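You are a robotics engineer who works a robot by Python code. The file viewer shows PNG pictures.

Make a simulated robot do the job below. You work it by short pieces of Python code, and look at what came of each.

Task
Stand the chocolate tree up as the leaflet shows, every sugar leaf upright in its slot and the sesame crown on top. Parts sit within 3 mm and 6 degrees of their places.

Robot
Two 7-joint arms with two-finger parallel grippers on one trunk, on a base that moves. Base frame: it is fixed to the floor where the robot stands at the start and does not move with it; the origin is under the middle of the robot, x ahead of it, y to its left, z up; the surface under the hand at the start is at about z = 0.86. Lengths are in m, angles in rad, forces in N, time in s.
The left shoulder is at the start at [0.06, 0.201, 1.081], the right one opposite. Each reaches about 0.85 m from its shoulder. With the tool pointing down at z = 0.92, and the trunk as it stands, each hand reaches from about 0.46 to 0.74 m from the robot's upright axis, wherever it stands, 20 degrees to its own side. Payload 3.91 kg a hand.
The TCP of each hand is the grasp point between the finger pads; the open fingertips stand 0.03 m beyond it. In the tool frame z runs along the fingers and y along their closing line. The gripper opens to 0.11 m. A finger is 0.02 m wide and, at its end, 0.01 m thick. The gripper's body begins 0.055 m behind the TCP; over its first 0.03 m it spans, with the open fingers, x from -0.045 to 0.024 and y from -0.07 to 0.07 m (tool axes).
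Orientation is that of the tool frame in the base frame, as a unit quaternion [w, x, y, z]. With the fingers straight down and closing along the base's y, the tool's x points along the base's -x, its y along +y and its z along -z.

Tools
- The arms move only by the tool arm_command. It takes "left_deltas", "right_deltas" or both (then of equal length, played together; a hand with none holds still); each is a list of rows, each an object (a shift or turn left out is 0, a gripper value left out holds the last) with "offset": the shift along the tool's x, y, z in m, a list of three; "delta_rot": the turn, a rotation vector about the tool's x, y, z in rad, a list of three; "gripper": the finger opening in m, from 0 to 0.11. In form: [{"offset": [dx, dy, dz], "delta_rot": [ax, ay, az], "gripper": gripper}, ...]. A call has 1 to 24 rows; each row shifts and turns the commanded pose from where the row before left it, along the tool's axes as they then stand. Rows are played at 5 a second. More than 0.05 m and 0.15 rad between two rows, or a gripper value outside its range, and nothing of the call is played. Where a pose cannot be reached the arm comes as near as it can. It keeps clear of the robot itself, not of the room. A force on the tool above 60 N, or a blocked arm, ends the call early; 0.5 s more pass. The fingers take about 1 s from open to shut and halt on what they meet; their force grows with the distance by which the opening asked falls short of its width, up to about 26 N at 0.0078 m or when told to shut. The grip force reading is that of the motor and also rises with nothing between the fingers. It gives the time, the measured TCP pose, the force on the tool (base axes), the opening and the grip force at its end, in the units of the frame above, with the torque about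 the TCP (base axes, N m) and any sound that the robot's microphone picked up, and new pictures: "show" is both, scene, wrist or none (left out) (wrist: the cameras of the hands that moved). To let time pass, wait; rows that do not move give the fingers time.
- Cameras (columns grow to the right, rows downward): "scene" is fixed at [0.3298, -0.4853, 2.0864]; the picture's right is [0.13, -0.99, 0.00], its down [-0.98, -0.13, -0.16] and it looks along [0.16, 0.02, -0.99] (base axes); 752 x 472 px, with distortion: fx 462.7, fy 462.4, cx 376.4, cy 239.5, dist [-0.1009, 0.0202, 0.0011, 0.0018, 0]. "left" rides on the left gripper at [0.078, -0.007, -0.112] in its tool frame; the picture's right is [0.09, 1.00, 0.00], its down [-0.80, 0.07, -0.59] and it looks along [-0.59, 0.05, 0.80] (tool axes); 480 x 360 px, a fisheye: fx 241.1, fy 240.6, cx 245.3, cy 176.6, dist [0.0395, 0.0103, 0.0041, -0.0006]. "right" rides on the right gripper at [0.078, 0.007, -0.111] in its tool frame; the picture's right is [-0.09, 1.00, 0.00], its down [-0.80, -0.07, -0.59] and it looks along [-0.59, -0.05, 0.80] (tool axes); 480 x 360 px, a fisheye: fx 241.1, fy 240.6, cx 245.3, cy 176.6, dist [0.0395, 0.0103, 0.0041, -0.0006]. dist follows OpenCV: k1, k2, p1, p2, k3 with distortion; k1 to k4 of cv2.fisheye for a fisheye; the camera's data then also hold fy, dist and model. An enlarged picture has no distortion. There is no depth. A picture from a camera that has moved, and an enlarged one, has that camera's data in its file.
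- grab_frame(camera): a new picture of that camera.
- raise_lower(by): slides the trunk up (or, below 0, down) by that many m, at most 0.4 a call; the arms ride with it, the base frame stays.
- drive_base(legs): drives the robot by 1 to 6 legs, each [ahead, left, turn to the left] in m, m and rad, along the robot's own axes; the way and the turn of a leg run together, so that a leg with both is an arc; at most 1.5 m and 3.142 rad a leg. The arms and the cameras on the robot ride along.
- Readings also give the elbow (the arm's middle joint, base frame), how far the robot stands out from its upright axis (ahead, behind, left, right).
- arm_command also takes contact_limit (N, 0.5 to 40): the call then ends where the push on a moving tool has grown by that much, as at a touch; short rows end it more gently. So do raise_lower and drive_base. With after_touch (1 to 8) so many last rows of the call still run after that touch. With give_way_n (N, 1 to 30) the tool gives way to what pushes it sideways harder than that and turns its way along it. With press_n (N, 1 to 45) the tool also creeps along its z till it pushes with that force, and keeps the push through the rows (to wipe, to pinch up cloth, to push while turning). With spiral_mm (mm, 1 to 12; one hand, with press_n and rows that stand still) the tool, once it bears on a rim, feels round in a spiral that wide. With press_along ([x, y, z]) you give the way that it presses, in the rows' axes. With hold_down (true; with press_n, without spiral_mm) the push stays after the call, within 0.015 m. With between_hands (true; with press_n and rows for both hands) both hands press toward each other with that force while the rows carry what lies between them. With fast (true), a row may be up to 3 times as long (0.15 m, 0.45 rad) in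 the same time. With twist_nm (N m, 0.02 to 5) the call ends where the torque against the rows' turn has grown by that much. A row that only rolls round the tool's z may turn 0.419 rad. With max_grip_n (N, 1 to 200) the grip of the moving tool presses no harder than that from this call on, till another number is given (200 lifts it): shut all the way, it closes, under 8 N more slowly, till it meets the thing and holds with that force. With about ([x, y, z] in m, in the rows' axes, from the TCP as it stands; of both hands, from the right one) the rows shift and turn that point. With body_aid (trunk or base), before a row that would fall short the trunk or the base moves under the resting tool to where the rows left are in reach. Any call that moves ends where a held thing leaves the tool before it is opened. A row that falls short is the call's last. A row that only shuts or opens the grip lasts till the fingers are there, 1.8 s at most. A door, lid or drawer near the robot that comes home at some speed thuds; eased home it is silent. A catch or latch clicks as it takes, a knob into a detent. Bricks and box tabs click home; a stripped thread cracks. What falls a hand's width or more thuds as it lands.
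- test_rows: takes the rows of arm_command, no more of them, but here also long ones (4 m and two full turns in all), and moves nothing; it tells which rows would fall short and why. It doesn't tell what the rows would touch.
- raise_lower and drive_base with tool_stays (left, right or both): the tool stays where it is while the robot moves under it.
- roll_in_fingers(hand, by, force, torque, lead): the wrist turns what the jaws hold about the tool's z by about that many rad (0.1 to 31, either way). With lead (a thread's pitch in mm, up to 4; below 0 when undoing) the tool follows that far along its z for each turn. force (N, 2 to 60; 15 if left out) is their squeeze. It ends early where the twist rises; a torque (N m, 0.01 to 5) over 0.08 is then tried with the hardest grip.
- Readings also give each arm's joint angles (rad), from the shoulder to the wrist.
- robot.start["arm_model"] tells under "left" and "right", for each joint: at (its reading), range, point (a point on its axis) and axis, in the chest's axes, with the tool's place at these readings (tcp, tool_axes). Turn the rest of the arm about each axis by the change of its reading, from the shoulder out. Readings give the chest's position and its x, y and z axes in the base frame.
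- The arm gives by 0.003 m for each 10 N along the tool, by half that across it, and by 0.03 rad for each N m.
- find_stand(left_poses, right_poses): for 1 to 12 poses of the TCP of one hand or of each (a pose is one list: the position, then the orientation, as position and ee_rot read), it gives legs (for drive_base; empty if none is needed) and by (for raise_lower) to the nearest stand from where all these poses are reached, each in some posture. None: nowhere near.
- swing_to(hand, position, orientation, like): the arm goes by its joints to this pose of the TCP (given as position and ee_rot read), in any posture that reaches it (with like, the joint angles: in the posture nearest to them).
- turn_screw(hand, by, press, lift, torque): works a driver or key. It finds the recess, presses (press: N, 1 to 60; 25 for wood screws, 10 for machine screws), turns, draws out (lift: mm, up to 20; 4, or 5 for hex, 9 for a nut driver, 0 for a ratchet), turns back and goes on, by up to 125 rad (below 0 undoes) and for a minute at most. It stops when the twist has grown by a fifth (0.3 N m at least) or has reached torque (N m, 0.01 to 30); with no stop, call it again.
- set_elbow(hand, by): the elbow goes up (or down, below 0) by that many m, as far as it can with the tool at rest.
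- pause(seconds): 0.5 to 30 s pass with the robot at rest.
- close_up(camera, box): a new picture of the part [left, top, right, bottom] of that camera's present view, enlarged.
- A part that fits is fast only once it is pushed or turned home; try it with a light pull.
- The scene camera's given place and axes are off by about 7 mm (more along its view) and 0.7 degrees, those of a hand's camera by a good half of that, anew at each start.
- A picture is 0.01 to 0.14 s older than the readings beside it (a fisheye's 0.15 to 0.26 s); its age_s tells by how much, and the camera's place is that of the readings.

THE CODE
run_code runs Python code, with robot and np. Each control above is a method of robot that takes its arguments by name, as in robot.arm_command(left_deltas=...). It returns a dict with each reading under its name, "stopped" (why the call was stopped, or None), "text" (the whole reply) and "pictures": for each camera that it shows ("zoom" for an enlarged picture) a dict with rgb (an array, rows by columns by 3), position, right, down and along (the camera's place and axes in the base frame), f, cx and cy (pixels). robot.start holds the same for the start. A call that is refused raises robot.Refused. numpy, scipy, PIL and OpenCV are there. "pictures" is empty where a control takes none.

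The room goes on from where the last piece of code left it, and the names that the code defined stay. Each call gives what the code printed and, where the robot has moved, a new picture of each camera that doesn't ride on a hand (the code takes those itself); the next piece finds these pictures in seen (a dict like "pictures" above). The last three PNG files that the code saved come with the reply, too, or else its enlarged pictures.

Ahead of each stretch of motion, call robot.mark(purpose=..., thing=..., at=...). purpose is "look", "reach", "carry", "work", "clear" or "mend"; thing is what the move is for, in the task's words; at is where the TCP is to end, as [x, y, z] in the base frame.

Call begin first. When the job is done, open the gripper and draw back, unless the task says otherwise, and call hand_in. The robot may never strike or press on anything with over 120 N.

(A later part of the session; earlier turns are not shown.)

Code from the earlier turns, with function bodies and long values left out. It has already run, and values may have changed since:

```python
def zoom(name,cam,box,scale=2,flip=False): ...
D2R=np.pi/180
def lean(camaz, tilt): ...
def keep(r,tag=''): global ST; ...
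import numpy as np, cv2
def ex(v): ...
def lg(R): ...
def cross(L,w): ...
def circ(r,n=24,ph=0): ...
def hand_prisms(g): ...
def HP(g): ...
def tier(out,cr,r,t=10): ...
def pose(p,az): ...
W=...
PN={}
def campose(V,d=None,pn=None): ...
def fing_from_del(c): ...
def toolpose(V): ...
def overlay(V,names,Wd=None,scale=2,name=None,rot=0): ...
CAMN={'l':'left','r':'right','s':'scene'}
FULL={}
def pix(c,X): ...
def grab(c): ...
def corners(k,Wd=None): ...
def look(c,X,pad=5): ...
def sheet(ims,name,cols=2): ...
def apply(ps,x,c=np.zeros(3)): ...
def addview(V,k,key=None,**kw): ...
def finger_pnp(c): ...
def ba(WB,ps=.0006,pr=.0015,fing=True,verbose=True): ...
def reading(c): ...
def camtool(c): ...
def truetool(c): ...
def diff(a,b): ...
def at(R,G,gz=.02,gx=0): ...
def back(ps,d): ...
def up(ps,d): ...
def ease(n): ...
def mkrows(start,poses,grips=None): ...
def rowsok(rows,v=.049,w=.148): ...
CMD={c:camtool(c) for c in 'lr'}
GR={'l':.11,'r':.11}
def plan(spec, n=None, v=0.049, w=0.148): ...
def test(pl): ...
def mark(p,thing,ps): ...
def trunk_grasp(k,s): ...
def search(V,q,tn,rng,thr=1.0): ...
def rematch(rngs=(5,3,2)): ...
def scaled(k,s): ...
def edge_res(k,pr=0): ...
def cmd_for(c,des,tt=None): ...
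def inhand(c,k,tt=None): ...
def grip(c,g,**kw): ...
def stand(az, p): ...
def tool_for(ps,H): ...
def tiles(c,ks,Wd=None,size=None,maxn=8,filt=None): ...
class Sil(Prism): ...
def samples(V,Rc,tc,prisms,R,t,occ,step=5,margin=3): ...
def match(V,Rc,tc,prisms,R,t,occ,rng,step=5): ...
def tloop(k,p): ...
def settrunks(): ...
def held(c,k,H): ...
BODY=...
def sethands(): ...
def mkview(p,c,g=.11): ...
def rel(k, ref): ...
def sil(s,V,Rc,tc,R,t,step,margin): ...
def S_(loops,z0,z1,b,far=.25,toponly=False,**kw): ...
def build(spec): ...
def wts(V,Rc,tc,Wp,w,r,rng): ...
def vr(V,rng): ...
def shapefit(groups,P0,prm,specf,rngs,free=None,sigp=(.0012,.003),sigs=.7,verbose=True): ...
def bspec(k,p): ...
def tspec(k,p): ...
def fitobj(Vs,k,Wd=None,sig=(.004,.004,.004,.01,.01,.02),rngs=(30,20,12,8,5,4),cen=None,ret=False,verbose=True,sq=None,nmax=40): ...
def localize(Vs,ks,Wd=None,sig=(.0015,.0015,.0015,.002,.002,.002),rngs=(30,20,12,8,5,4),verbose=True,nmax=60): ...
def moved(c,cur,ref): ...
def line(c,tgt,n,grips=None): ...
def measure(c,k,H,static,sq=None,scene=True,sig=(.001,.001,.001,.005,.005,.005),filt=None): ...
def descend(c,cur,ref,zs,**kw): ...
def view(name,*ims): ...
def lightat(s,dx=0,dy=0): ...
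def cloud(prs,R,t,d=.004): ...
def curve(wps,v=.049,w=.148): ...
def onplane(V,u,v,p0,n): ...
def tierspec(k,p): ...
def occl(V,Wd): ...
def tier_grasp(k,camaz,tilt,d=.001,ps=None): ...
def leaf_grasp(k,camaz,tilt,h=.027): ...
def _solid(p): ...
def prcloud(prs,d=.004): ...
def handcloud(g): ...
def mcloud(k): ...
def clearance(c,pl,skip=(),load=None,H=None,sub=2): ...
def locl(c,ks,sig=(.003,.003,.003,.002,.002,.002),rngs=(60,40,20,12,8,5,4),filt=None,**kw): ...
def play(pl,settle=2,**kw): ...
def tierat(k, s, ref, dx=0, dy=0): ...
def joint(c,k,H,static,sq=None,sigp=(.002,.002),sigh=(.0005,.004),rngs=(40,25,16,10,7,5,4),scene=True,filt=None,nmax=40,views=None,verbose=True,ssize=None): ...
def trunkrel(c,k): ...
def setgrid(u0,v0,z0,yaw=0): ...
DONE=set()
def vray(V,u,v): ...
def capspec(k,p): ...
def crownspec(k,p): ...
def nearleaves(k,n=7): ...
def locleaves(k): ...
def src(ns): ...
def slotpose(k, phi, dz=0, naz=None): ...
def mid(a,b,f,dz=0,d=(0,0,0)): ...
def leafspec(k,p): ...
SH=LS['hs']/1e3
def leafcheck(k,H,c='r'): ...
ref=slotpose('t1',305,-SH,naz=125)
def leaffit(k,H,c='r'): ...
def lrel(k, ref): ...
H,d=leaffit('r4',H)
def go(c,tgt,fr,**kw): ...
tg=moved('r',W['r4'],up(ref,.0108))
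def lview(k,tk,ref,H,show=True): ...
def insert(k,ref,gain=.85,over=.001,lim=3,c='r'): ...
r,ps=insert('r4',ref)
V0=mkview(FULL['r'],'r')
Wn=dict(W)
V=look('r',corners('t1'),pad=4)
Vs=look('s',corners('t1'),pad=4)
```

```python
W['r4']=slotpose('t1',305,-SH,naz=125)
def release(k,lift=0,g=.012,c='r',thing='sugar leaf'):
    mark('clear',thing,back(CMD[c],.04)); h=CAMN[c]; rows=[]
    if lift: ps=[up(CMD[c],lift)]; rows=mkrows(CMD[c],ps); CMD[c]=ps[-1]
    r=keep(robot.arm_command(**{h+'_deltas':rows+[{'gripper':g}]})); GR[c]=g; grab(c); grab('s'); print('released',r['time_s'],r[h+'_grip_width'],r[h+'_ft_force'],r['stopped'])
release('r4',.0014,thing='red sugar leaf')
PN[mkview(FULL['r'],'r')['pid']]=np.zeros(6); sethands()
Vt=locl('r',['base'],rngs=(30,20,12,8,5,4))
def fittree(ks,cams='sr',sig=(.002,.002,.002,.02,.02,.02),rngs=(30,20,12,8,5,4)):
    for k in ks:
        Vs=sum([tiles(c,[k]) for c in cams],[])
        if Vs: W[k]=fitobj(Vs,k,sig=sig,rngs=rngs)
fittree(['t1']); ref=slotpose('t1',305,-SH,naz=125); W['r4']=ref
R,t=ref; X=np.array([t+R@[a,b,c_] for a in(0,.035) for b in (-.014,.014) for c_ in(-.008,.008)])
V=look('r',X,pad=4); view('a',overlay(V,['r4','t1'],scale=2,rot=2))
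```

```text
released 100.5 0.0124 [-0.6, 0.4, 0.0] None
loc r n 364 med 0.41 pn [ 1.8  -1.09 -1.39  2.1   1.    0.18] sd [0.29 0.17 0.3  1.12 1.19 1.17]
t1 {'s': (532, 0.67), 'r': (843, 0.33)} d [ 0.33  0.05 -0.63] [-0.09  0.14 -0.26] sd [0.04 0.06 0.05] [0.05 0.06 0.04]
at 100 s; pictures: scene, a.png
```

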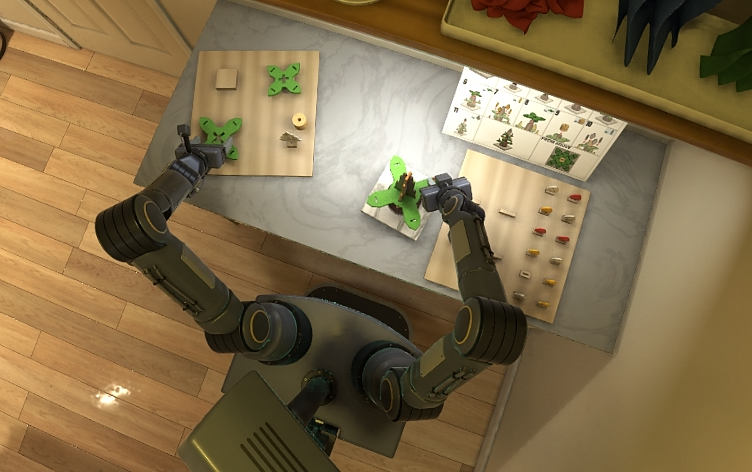

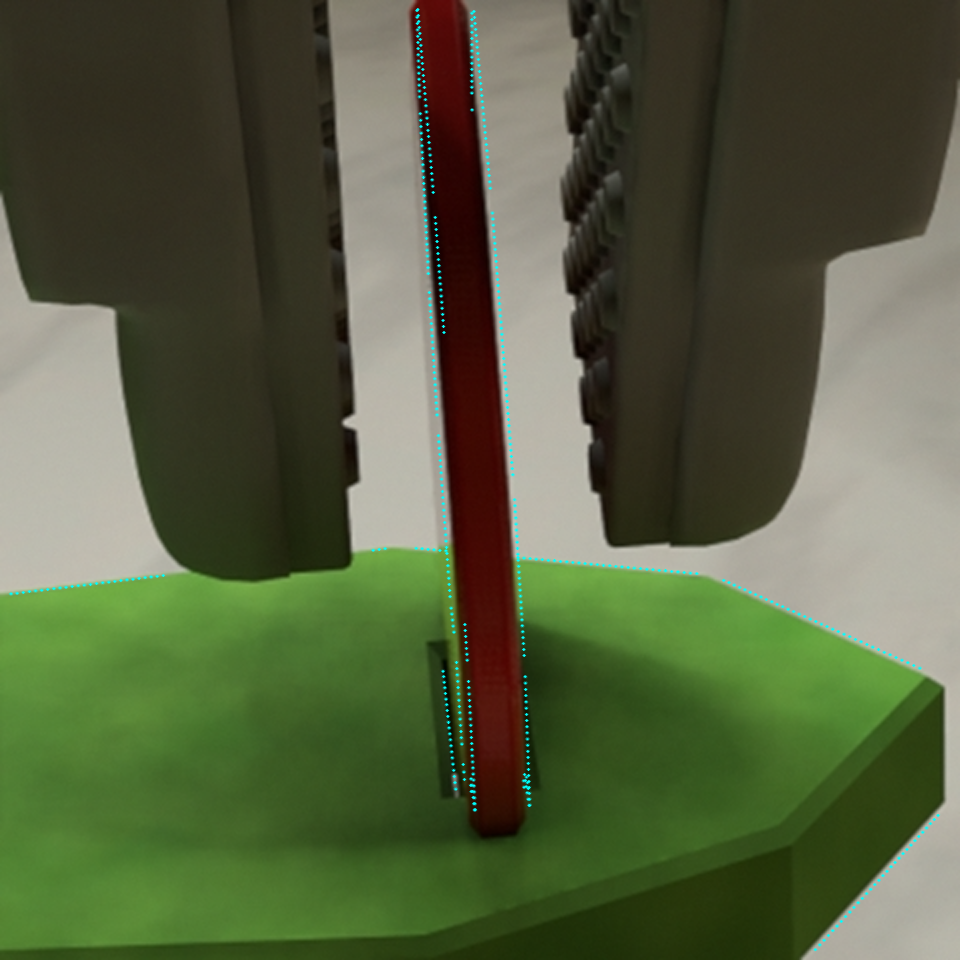

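```python
def toleaf(k,camaz,tilt,mids=None,h=.027,ff=(0,0,0),bk=.032,thing='sugar leaf',dz=.03,ret=None):
    gr=leaf_grasp(k,camaz,tilt,h); grc=[gr[0],gr[1]-np.array(ff)/1e3]; a=ret or [back(CMD['r'],.035)]; pre=back(grc,bk); b=back(grc,bk+.035)
    ms=mids(a[-1],b) if mids else [mid(a[-1],b,.45,dz)]
    pl=plan({'r':(a+ms+[b,pre],.016,(.3,.6))}); test(pl); clearance('r',pl); return gr,pl
gr,pl=toleaf('r2',270,35)
```

```text
12 rows: every row is in reach
r 12 r4:2 r4:1 r4:22 r4:58 - - - - r2:52 r3:33 r2:19 r2:11
at 100 s; pictures: scene
```

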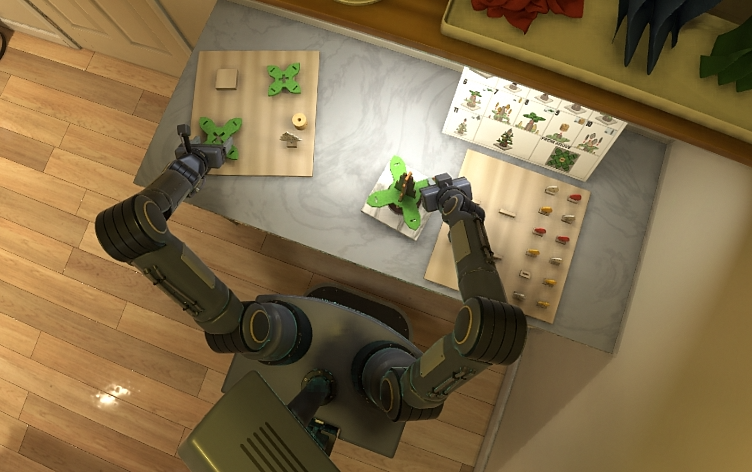

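```python
def clr(c,pl,off=None,**kw):
    # clearance with the present command error taken into account (fading along the path to off)
    e0=truetool(c)[1]-CMD[c][1]; e1=np.array(off)/1e3 if off is not None else np.zeros(3); n=len(pl[c][1]); sv=CMD[c]; CMD[c]=[sv[0],sv[1]+e0]
    f=np.clip((np.arange(n)-2)/max(1,n-5),0,1); p2={c:(pl[c][0],[[p[0],p[1]+e0*(1-x)+e1*x] for p,x in zip(pl[c][1],f)],pl[c][2])}
    try: clearance(c,p2,**kw)
    finally: CMD[c]=sv
def toleaf(k,camaz,tilt,mids=None,h=.027,ff=(0,0,0),bk=.032,thing='sugar leaf',dz=.03,ret=None):
    gr=leaf_grasp(k,camaz,tilt,h); grc=[gr[0],gr[1]-np.array(ff)/1e3]; a=ret or [back(CMD['r'],.025),back(CMD['r'],.048)]; pre=back(grc,bk); b=back(grc,bk+.035)
    ms=mids(a[-1],b) if mids else [mid(a[-1],b,.45,dz)]
    pl=plan({'r':(a+ms+[b,pre],.016,(.3,.6))}); test(pl); clr('r',pl,off=ff); return gr,pl
gr,pl=toleaf('r2',270,35,dz=.015)
mark('reach','red sugar leaf',gr); r=play(pl)
Vt=locleaves('r2'); print(diff(truetool('r'),back(gr,.032)), diff(truetool('r'),CMD['r']))
V=look('r',corners('r2'),pad=30); view('a',overlay(V,['r2','r3'],scale=1.5,rot=2))
```

```text
12 rows: every row is in reach
r 12 r4:4 r4:4 r4:26 r4:55 - - - r2:60 r2:48 r3:33 r2:19 r2:11
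right t 103.6 err [-3.73 -1.72  1.94  0.03  0.41  0.15] F [0.2, 0.4, 0.2] M [0.03, 0.0, -0.02] g 0.0166 0.1 q [ 0.55  0.92 -0.09  0.83  0.28  1.56 -2.22] cz 1.0824
loc r n 883 med 0.45 pn [ 2.3  -1.13 -2.12 -1.06 -0.96  1.73] sd [0.14 0.19 0.26 1.97 1.11 0.53]
[-1.96 -3.02 -0.05 -0.03  0.35  0.25] [-1.96 -3.02 -0.05 -0.03  0.35  0.25]
at 104 s; pictures: scene, a.png
```

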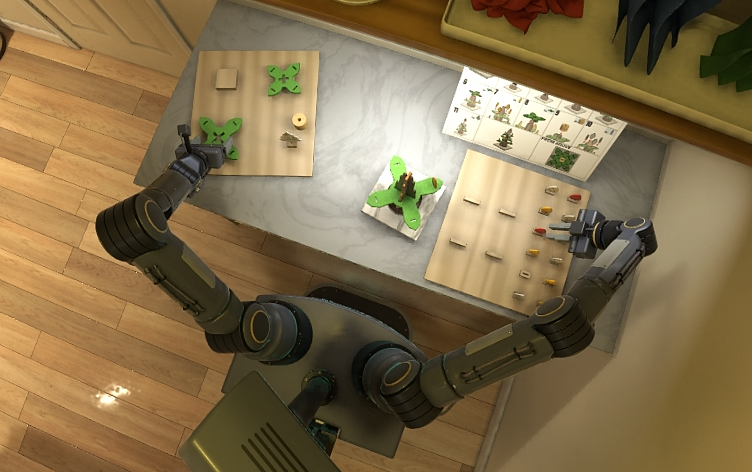

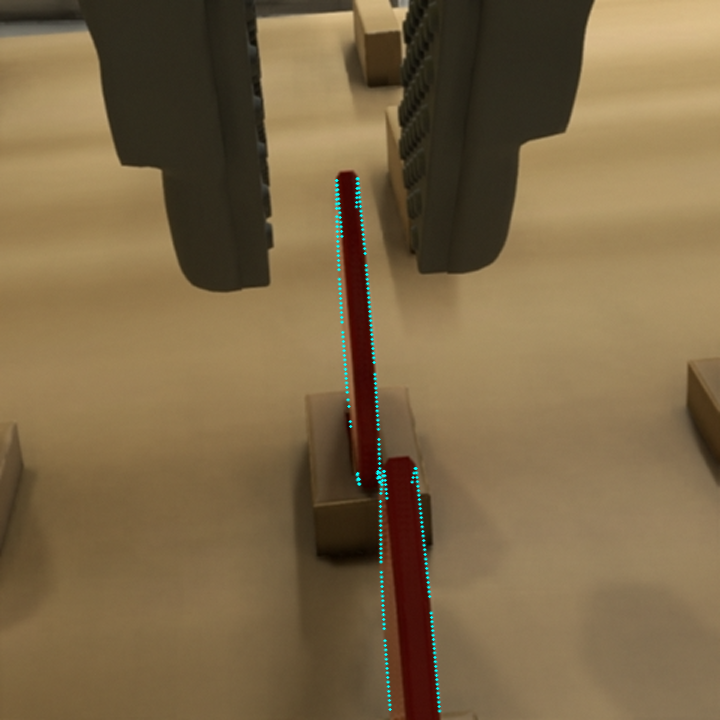

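```python
def descend(k,gr,gain=1.0):
    tg=cmd_for('r',gr); a=CMD['r']; ps=[back(tg,d) for d in (.022,.008,0)]
    r=play({'r':(mkrows(a,ps),ps,None)}); locleaves(k); e=diff(truetool('r'),gr); print('grasp err',e); return e
def takeleaf(k,gr,force=16):
    r=grip('r',0,max_grip_n=force); locleaves(k); H=inhand('r',k); print('H',H[1].round(4),(lg(H[0]@(gr[0].T@W[k][0]).T)/D2R).round(2),'mean F',r.get('right_mean force'))
    # the jaws square the leaf
    n=H[0][:,2]; y=np.array([0,np.sign(n[1]),0.]); ax=np.cross(n,y); H=[ex(ax)@H[0],H[1].copy()]; H[1][1]=-.0002; DONE.add(k); return H
e=descend('r2',gr)
if abs(e[0])<1.3:
    H=takeleaf('r2',gr)
```

```text
right t 104.6 err [-2.42 -0.09  0.67 -0.27  0.1   0.54] F [0.5, -0.2, 0.5] M [-0.05, 0.01, -0.02] g 0.0166 0.0 q [ 0.53  0.92 -0.08  0.92  0.28  1.44 -2.22] cz 1.0824
loc r n 1075 med 0.41 pn [ 1.87 -2.75 -0.82 -1.95  0.94 -1.  ] sd [0.1  0.14 0.2  1.85 0.98 0.47]
grasp err [ 1.15 -0.04 -0.1  -0.35 -0.21  0.23]
grip 106.0 0.0023 14.5 [-1.4, 0.5, 0.3] None
loc r n 983 med 0.40 pn [ 2.56 -1.68 -1.2  -2.08  1.27  0.55] sd [0.09 0.13 0.19 1.77 0.95 0.45]
H [0.0158 0.0003 0.0435] [ 0.18 -0.34  0.17] mean F [-0.75, 0.16, -0.02]
at 106 s; pictures: scene, 896_zoom.png, 897_zoom.png, 898_zoom.png
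```

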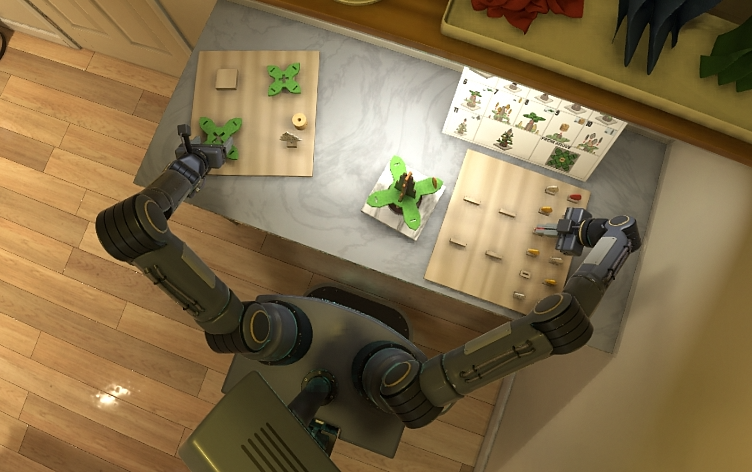

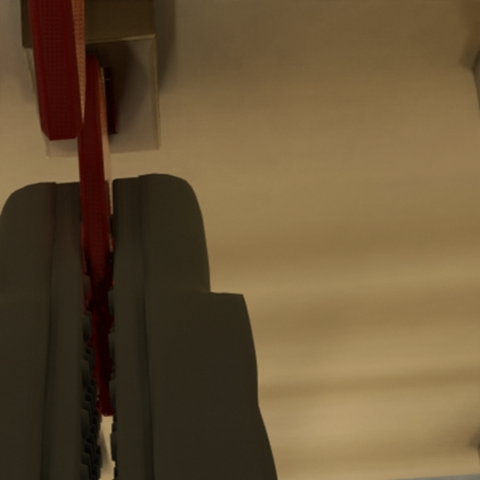

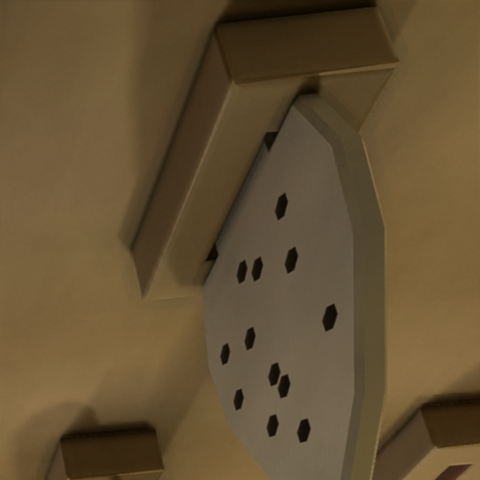

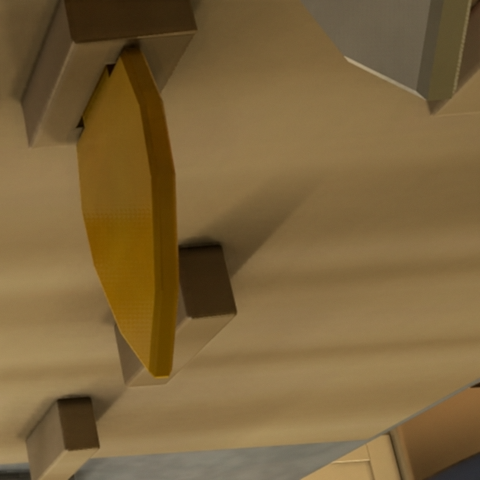

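```python
def refslot(tk,phi,camaz,H):
    R=lean(camaz,30)@H[0]; n=R[:,2]; return slotpose(tk,phi,-SH,naz=np.arctan2(n[1],n[0])/D2R)
def via(a,b,f,p): return [ex(lg(b[0]@a[0].T)*f)@a[0],np.array(p,float)]
def tocarry(k,H,ref,mids,ff=(-3.5,0,-1),hh=.015,top=.014):
    hov=tool_for(up(ref,hh),H); hov=[hov[0],hov[1]-np.array(ff)/1e3]; c0=CMD['r']; a=[up(c0,.012),up(c0,.028)]
    pl=plan({'r':(a+mids(a[-1],up(hov,top))+[up(hov,top),hov],None)}); test(pl); clr('r',pl,off=ff,load=k,H=H); return pl
ref=refslot('t1',125,215,H); print(tool_for(ref,H))
pl=tocarry('r2',H,ref,lambda a,b:[via(a,b,.25,(.70,-.64,1.0)),via(a,b,.75,(.625,-.44,1.035)),via(a,b,.95,(.625,-.335,1.035))])
```

```text
[array([[-0.6756, -0.5731,  0.4637],
       [-0.4721,  0.8195,  0.325 ],
       [-0.5663,  0.0006, -0.8242]]), array([ 0.6604, -0.3079,  0.9849])]
15 rows: every row is in reach
r 15 hr2:1 hr2:16 hr2:40 y2:54 - - - - t1:49 t1:40 t1:41 t1:43 light:24 t1:14 t1:6
at 106 s; pictures: scene
```

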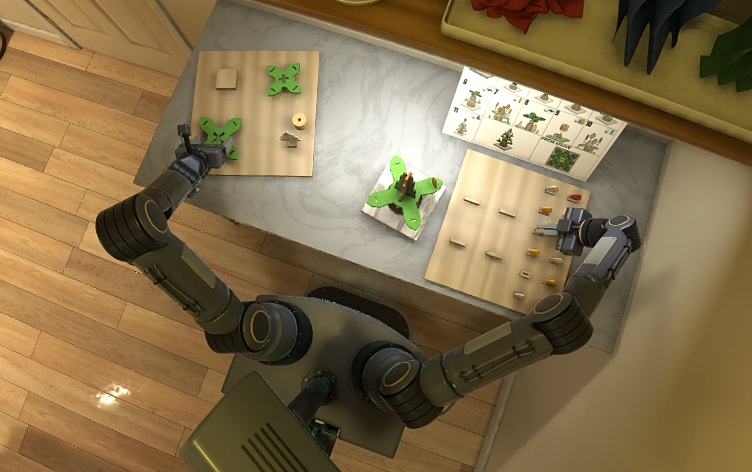

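```python
mark('carry','red sugar leaf',tool_for(ref,H)); r=play(pl)
held('r','r2',H); locl('r',['t1']); H,d=leaffit('r2',H); print(d)
lview('r2','t1',ref,H); print(diff(truetool('r'),CMD['r']))
```

```text
right t 110.1 err [-6.29 -0.46  1.19 -0.25  0.21  0.17] F [0.0, 0.1, -0.6] M [-0.02, 0.05, 0.0] g 0.0019 15.6 q [-0.84  0.56 -0.37  2.03 -0.21  0.16  0.06] cz 1.0819
loc r n 780 med 0.29 pn [ 2.05  0.1  -2.2   0.28  0.12  1.2 ] sd [0.1  0.21 0.19 0.98 0.93 0.77]
-0.27
loc r n 776 med 0.27 pn [ 2.03  0.1  -2.18  0.26  0.07  1.32] sd [0.1  0.21 0.19 0.98 0.92 0.76]
rel [-1.23  0.4  15.22 -0.07  0.31  0.25] [0.28 0.08 0.12]
[-4.66  0.01 -0.72 -0.24  0.21  0.25]
at 110 s; pictures: scene, a.png
```

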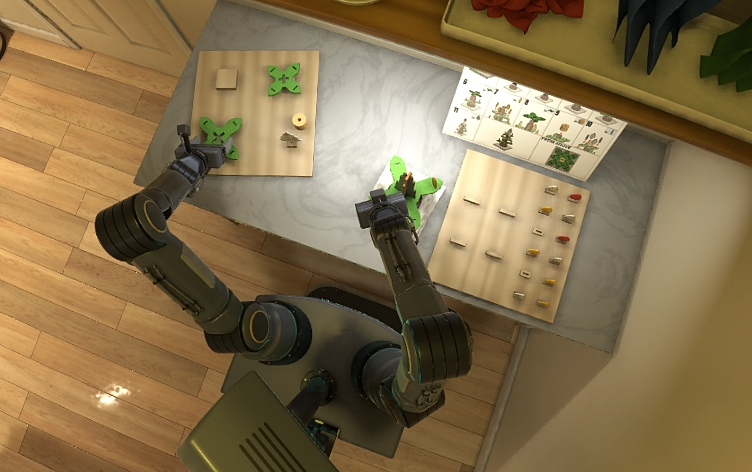

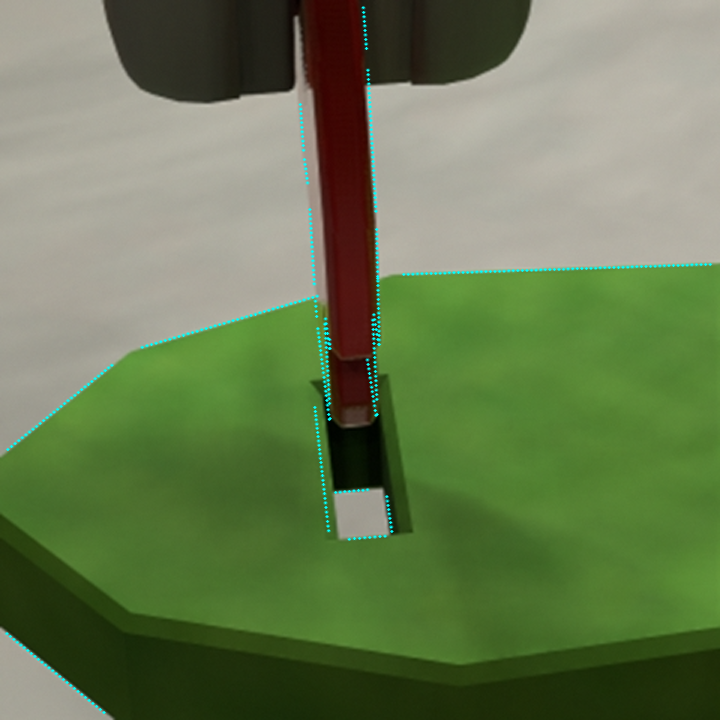

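```python
def lower(k,ref,h,gain=.9,fr=((.8,.35),(1,.8),(1,1)),c='r',**kw):
    a=CMD[c]; rv=lg(ref[0]@W[k][0].T)*.6; E=ex(rv); p=W[k][1]; d=(ref[1]+[0,0,h]-p)*[gain,gain,1]
    tg=[E@a[0],a[1]+(E-np.eye(3))@(truetool(c)[1]-p)+d]; return go(c,tg,fr,**kw)
r=lower('r2',ref,.0088)
lview('r2','t1',ref,H)
```

```text
right t 111.2 err [-5.59  0.44  0.47 -0.38  0.28  0.29] F [0.2, 0.8, 0.1] M [0.0, 0.0, -0.01] g 0.0019 15.0 q [-0.83  0.58 -0.37  2.03 -0.21  0.14  0.06] cz 1.0819
loc r n 776 med 0.26 pn [ 0.9  -1.76 -1.98  0.39  0.84  2.02] sd [0.09 0.21 0.18 0.94 0.88 0.78]
rel [-1.19 -0.37  8.18 -0.06  0.29  0.26] [0.45 0.09 0.12]
at 111 s; pictures: scene, a.png
```

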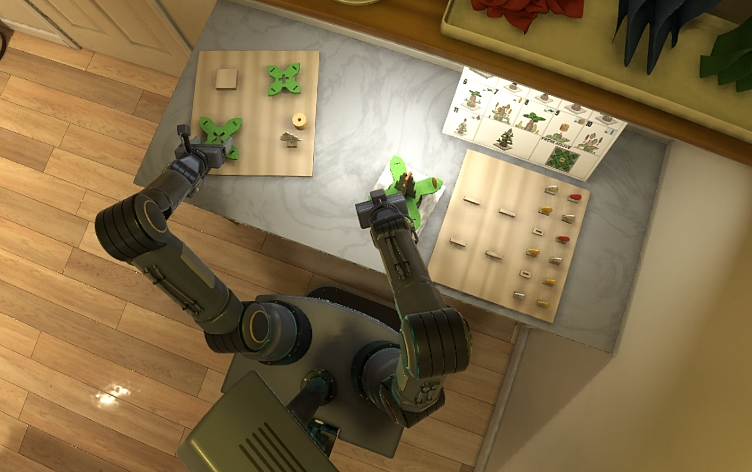

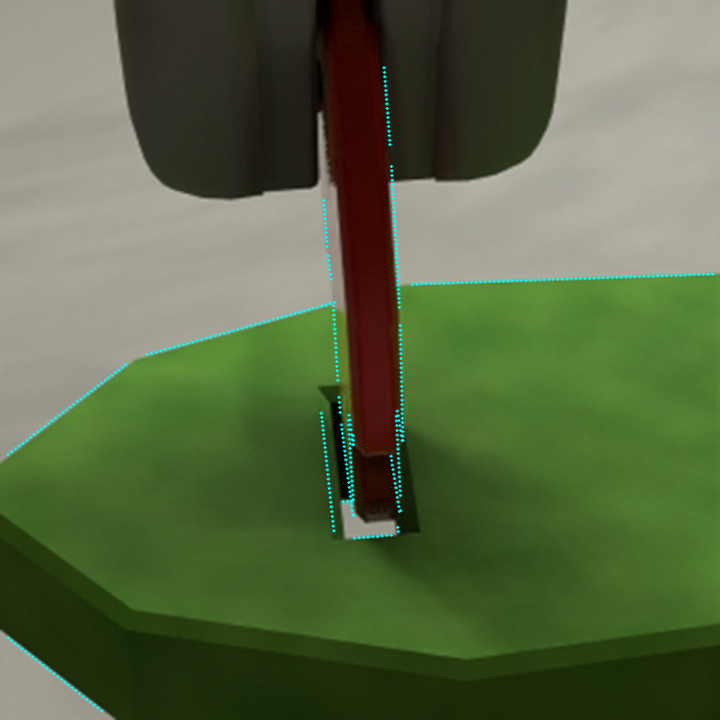

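```python
r=lower('r2',ref,.0006,gain=1.1,fr=((1,.1),(1,.5),(1,1)),contact_limit=3)
lview('r2','t1',ref,H)
```

```text
right t 112.4 err [-5.94 -0.37  0.77 -0.38 -0.05  0.44] F [-0.3, -0.4, 0.5] M [0.02, 0.03, -0.01] g 0.0019 15.0 q [-0.83  0.6  -0.37  2.04 -0.21  0.11  0.06] cz 1.0819
loc r n 787 med 0.32 pn [ 1.43 -0.74 -1.92 -0.07  1.63  2.05] sd [0.09 0.2  0.18 0.91 0.88 0.8 ]
rel [ 0.5  -0.    0.89 -0.21 -0.1   0.25] [-1.71  0.27  0.12]
at 112 s; pictures: scene, a.png
```

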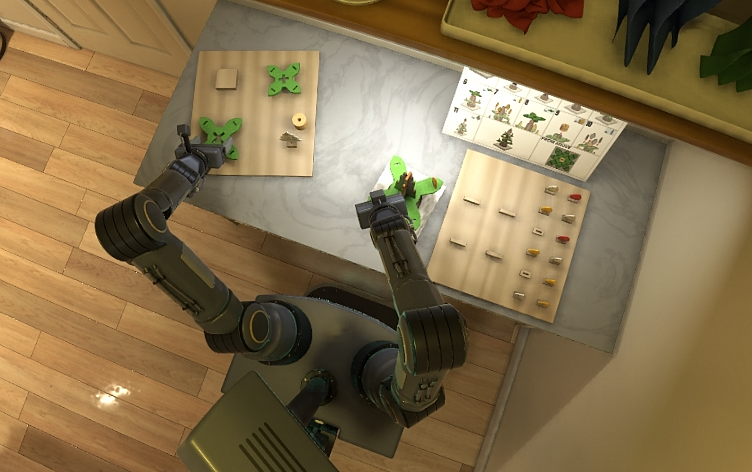

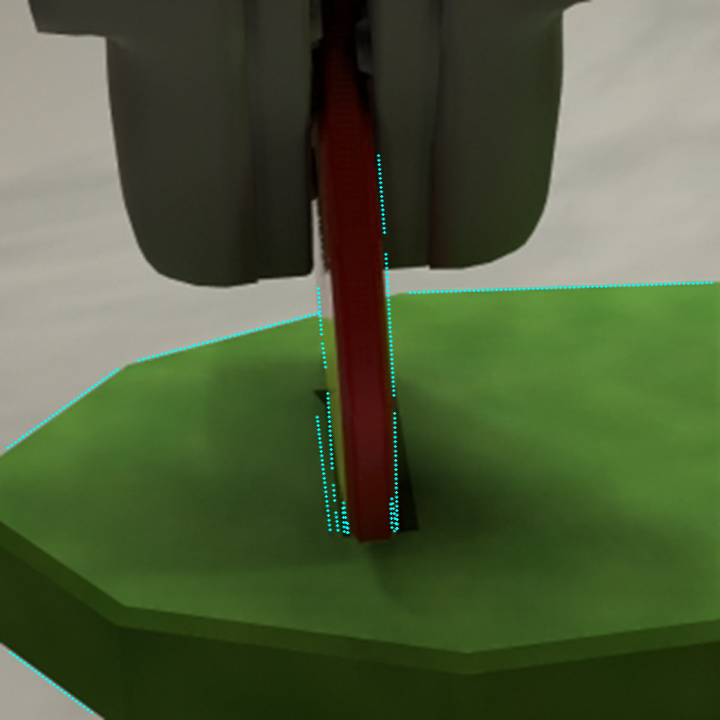

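```python
release('r2',-.0007,thing='red sugar leaf')
def after(k,tk,ref):
    W[k]=ref; sethands(); locl('r',[tk]); Vs=tiles('r',[k]); W[k]=fitobj(Vs,k,sig=(.0005,.0005,.0003,.03,.03,.02),rngs=(20,12,8,5),verbose=False); print('stands',lrel(k,ref),leafstand(k))
    R,t=ref; X=np.array([t+R@[a,b,c_] for a in(0,.04) for b in (-.014,.014) for c_ in(-.008,.008)])
    V=look('r',X,pad=4); view('a',overlay(V,[k,tk],scale=1.5,rot=2))
def leafstand(k): return leafcheck(k,inhand('r',k))
after('r2','t1',ref)
gr,pl=toleaf('r3',270,30,ff=(-1,-2,0),mids=lambda a,b:[via(a,b,.25,(.60,-.44,1.045)),via(a,b,.75,(.68,-.70,1.01))])
```

```text
released 113.3 0.012 [0.4, 0.2, 0.3] None
loc r n 779 med 0.27 pn [ 0.5  -0.8  -1.14  1.04  0.98  1.55] sd [0.09 0.2  0.17 0.9  0.87 0.8 ]
stands [-0.08 -1.08  0.   -0.67 -0.16 -1.6 ] [-0.67 -0.16 -0.4 ]
17 rows: every row is in reach
r 17 r2:4 r2:4 r2:29 light:46 - - - - - - - y2:55 r3:54 wall:25 wall:9 wall:15 r3:11
at 113 s; pictures: scene, a.png
```

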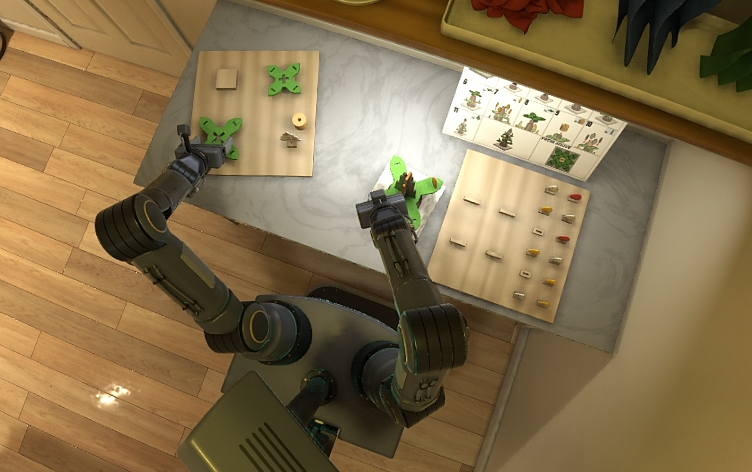

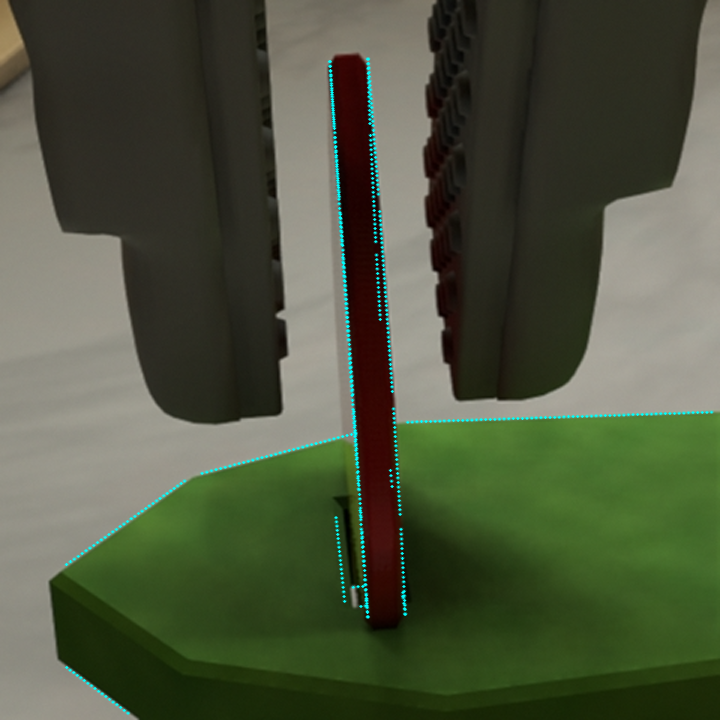

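```python
W['r2']=ref
def toleaf(k,camaz,tilt,mids=None,h=.027,ff=(0,0,0),dz=.015,ret=None,app=None):
    global APP
    gr=leaf_grasp(k,camaz,tilt,h); grc=[gr[0],gr[1]-np.array(ff)/1e3]; a=ret or [back(CMD['r'],.025),back(CMD['r'],.048)]
    APP=np.array(app if app is not None else [0,0,1.]); pre=[grc[0],grc[1]+APP*.032]; b=[grc[0],grc[1]+APP*.06]
    ms=mids(a[-1],b) if mids else [mid(a[-1],b,.45,dz)]
    pl=plan({'r':(a+ms+[b,pre],.016,(.3,.6))}); test(pl); clr('r',pl,off=ff); return gr,pl
def descend(k,gr):
    tg=cmd_for('r',gr); a=CMD['r']; ps=[[tg[0],tg[1]+APP*d] for d in (.022,.008,0)]
    r=play({'r':(mkrows(a,ps),ps,None)}); locleaves(k); e=diff(truetool('r'),gr); print('grasp err',e); return e
gr,pl=toleaf('r3',270,30,ff=(-1,-2,0),mids=lambda a,b:[via(a,b,.25,(.60,-.44,1.045)),via(a,b,.75,(.68,-.70,1.01))])
Hn=[gr[0].T@W['r3'][0],gr[0].T@(W['r3'][1]-gr[1])]
rf=refslot('t1',215,305,Hn); T=tool_for(rf,Hn)
def clat(c,T,g=.012,skip=()):
    sv=CMD[c]; CMD[c]=T
    try: clearance(c,{c:(None,[T,back(T,.02),back(T,.04)],[g]*3)},skip=skip)
    finally: CMD[c]=sv
clat('r',T,skip=('t1',)); clat('r',gr,skip=('r3','hr3'))
print([(p.R.round(1).tolist(),p.t,p.z0,p.z1,np.round(p.loops[0],3).tolist() if len(p.loops[0])<6 else np.abs(p.loops[0]).max(0)) for p in BODY])
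```

```text
16 rows: every row is in reach
r 16 r2:4 r2:4 r2:31 light:47 - - - - - - - y2:54 r3:50 r3:32 r3:13 r3:8
r 3 dark:7 dark:10 dark:24
r 3 table:23 wall:31 wall:21
[([[1.0, 0.0, 0.0], [0.0, 1.0, 0.0], [0.0, 0.0, 1.0]], array([0., 0., 0.]), -0.097, -0.057, [[-0.046, -0.021], [-0.024, -0.021], [-0.024, 0.021], [-0.046, 0.021]]), ([[1.0, 0.0, 0.0], [0.0, 1.0, 0.0], [0.0, 0.0, 1.0]], array([0., 0., 0.]), -0.26, -0.112, array([0.046, 0.046])), ([[1.0, 0.0, 0.0], [0.0, 1.0, 0.0], [0.0, 0.0, 1.0]], array([0., 0., 0.]), -0.142, -0.104, [[0.066, -0.018], [0.106, -0.018], [0.106, 0.018], [0.066, 0.018]]), ([[1.0, 0.0, 0.0], [0.0, 1.0, 0.0], [0.0, 0.0, 1.0]], array([0., 0., 0.]), -0.135, -0.115, [[0.025, -0.008], [0.085, -0.008], [0.085, 0.008], [0.025, 0.008]])]
at 113 s; pictures: scene
```

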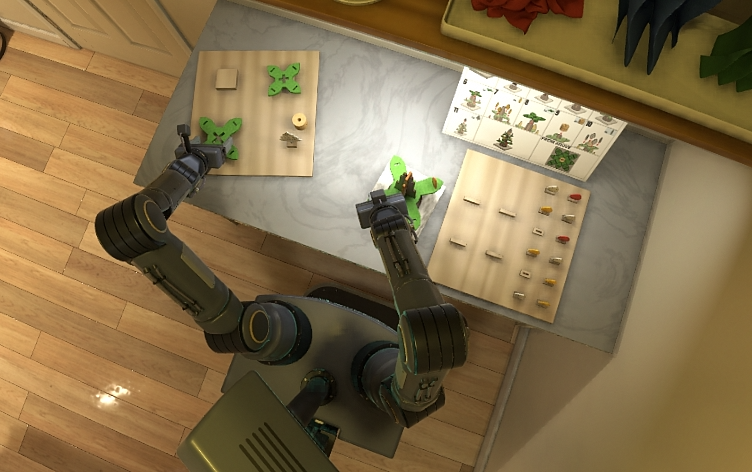

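```python
for tl in (30,32,33,35):
    g_=leaf_grasp('r3',270,tl); Hn=[g_[0].T@W['r3'][0],g_[0].T@(W['r3'][1]-g_[1])]; T=tool_for(refslot('t1',215,305,Hn),Hn); print(tl); clat('r',T,skip=('t1',)); clat('r',up(T,.015),skip=('t1',)); clat('r',g_,skip=('r3','hr3'))
zoom('a','scene',[560,150,752,330],scale=2)
```

```text
30
r 3 dark:7 dark:10 dark:24
r 3 dark:8 dark:16 dark:24
r 3 table:23 wall:31 wall:21
32
r 3 dark:8 dark:12 dark:26
r 3 dark:10 dark:17 dark:27
r 3 table:23 wall:22 wall:12
33
r 3 dark:9 dark:13 dark:27
r 3 dark:10 dark:18 dark:29
r 3 table:22 wall:18 wall:7
35
r 3 dark:11 dark:16 dark:29
r 3 dark:12 dark:19 dark:32
r 3 wall:22 wall:10 wall:-1
at 113 s; pictures: a.png
```

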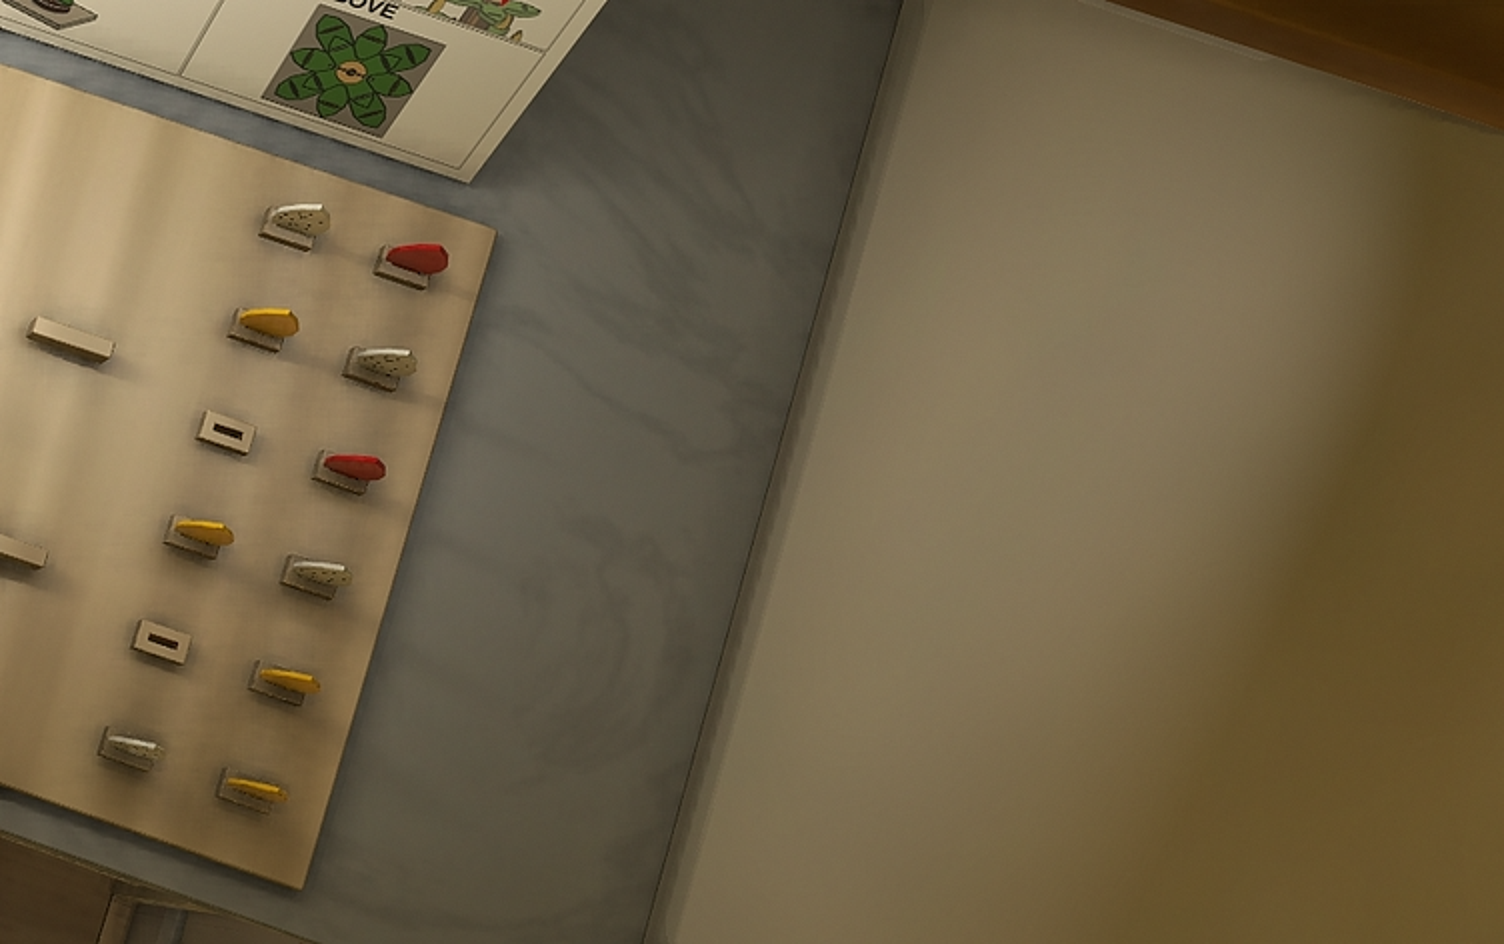

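```python
gr,pl=toleaf('r3',270,32,ff=(-1,-2,0),mids=lambda a,b:[via(a,b,.25,(.60,-.44,1.045)),via(a,b,.75,(.68,-.70,1.01))])
mark('reach','red sugar leaf',gr); r=play(pl)
Vt=locleaves('r3'); print(diff(truetool('r'),up(gr,.032)), diff(truetool('r'),CMD['r']))
V=look('r',corners('r3'),pad=30); view('a',overlay(V,['r3'],scale=1.5,rot=2))
```

```text
16 rows: every row is in reach
r 16 r2:4 r2:4 r2:31 light:47 - - - - - - - y2:54 r3:50 r3:32 r3:12 r3:8
right t 117.7 err [-2.41 -0.73  0.56 -0.19  0.04  0.21] F [-0.2, 0.8, 0.1] M [0.0, 0.0, 0.01] g 0.016 0.0 q [ 0.54  0.98 -0.27  0.65  0.38  1.66 -2.28] cz 1.0815
loc r n 1009 med 0.49 pn [ 1.16 -2.53 -1.86 -1.58  1.28  1.24] sd [0.16 0.26 0.36 2.37 0.81 0.57]
[-0.83 -1.45 -1.23 -0.28  0.11  0.29] [-1.83 -3.45 -1.23 -0.28  0.11  0.29]
at 118 s; pictures: scene, a.png
```

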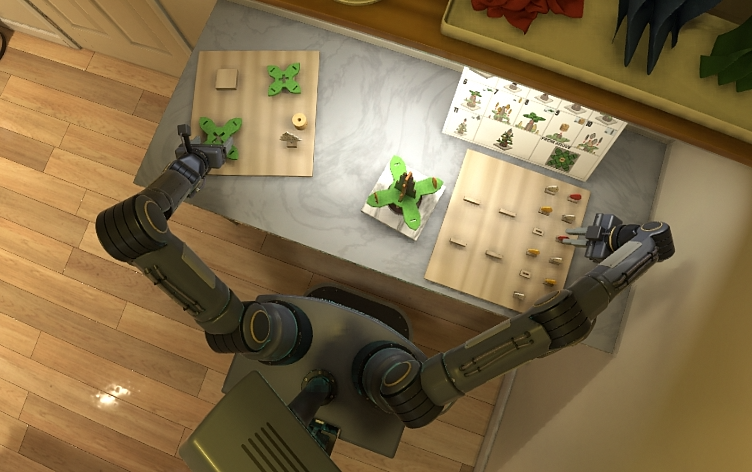

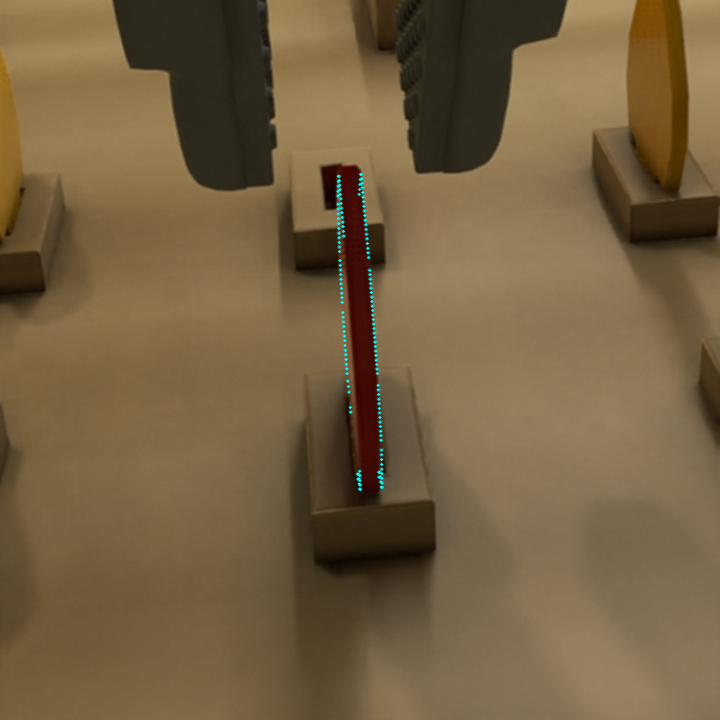

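```python
e=descend('r3',gr)
if abs(e[0])<1.4:
    H=takeleaf('r3',gr)
    ref=refslot('t1',215,305,H); T=tool_for(ref,H); print(T)
    pl=tocarry('r3',H,ref,lambda a,b:[via(a,b,.3,(.71,-.70,.995)),via(a,b,.9,(.655,-.48,1.025))],ff=(-4,0,-1))
view('a',FULL['r']['rgb'])
```

```text
right t 118.8 err [-2.84 -0.15  0.12 -0.01  0.33  0.07] F [-0.5, 0.2, 0.6] M [0.02, -0.04, -0.01] g 0.016 0.0 q [ 0.55  1.03 -0.3   0.66  0.41  1.62 -2.3 ] cz 1.0813
loc r n 1130 med 0.41 pn [ 1.55 -0.9  -1.04 -1.29  1.76  0.51] sd [0.13 0.18 0.35 2.33 0.73 0.53]
grasp err [ 0.04  2.22  0.42  0.2   0.32 -0.18]
grip 120.3 0.002 26.1 [0.2, 0.8, -1.4] None
loc r n 987 med 0.45 pn [ 0.91 -0.55 -2.45 -0.28  1.45 -0.11] sd [0.15 0.17 0.33 2.25 0.7  0.6 ]
H [ 0.0169 -0.0004  0.0436] [-0.18  0.21 -0.06] mean F [-0.08, -0.1, 0.04]
[array([[ 0.4834, -0.8195, -0.3079],
       [-0.694 , -0.5731,  0.4358],
       [-0.5336,  0.003 , -0.8457]]), array([ 0.6563, -0.4149,  0.9863])]
13 rows: every row is in reach
r 13 hr3:2 hr3:16 hr3:38 y2:32 y2:39 - - - - t1:35 t1:25 dark:13 t1:6
at 120 s; pictures: scene, a.png
```

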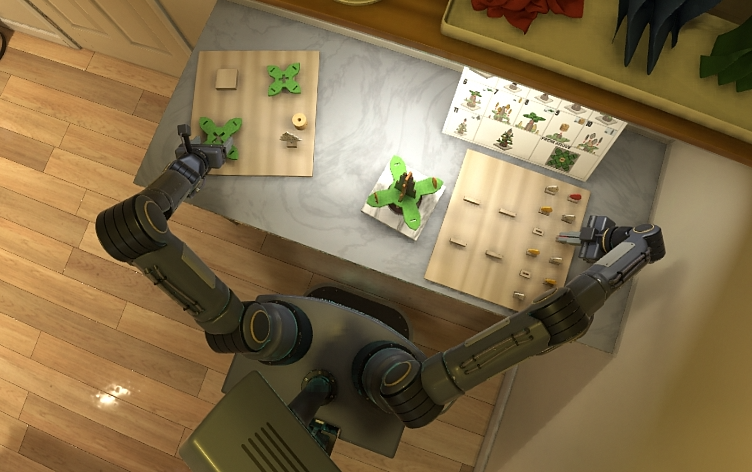

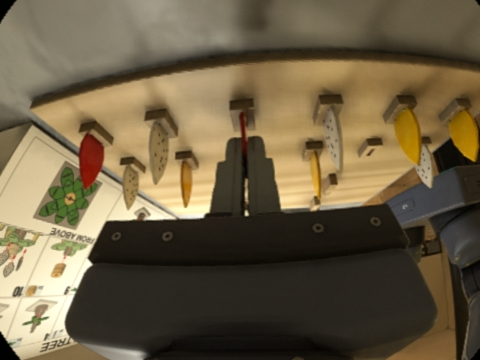

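```python
pl=tocarry('r3',H,ref,lambda a,b:[via(a,b,.3,(.705,-.70,1.0)),via(a,b,.92,(.652,-.475,1.025))],ff=(-3,0,-1))
mark('carry','red sugar leaf',tool_for(ref,H)); r=play(pl)
held('r','r3',H); locl('r',['t1']); H,d=leaffit('r3',H); print(d)
lview('r3','t1',ref,H); print(diff(truetool('r'),CMD['r']))
Vs=look('s',np.vstack([corners('dark'),corners('r3')]),pad=12); view('b',overlay(Vs,['dark','light','t1','r3'],scale=2))
```

```text
13 rows: every row is in reach
r 13 hr3:2 hr3:16 hr3:40 y2:32 y2:39 - - - - t1:35 t1:25 dark:13 t1:6
right t 124.0 err [-2.06  1.22  0.48 -0.17  0.17  0.17] F [-0.1, 0.0, 0.6] M [0.0, -0.01, -0.01] g 0.0025 16.2 q [-0.21  0.66 -0.12  1.56  0.23  1.24 -2.13] cz 1.0807
loc r n 771 med 0.34 pn [ 4.81  0.26 -0.76 -1.4   3.02  1.19] sd [0.22 0.1  0.2  0.99 1.06 0.75]
-0.06
loc r n 780 med 0.40 pn [ 4.78  0.26 -0.83 -1.15  2.89  0.92] sd [0.22 0.1  0.2  0.99 1.07 0.78]
rel [-2.13 -4.58 16.02  0.41 -0.    0.23] [0.94 0.51 0.54]
[ 2.26  1.07  0.   -0.23  0.34  0.23]
at 124 s; pictures: scene, a.png, b.png
```

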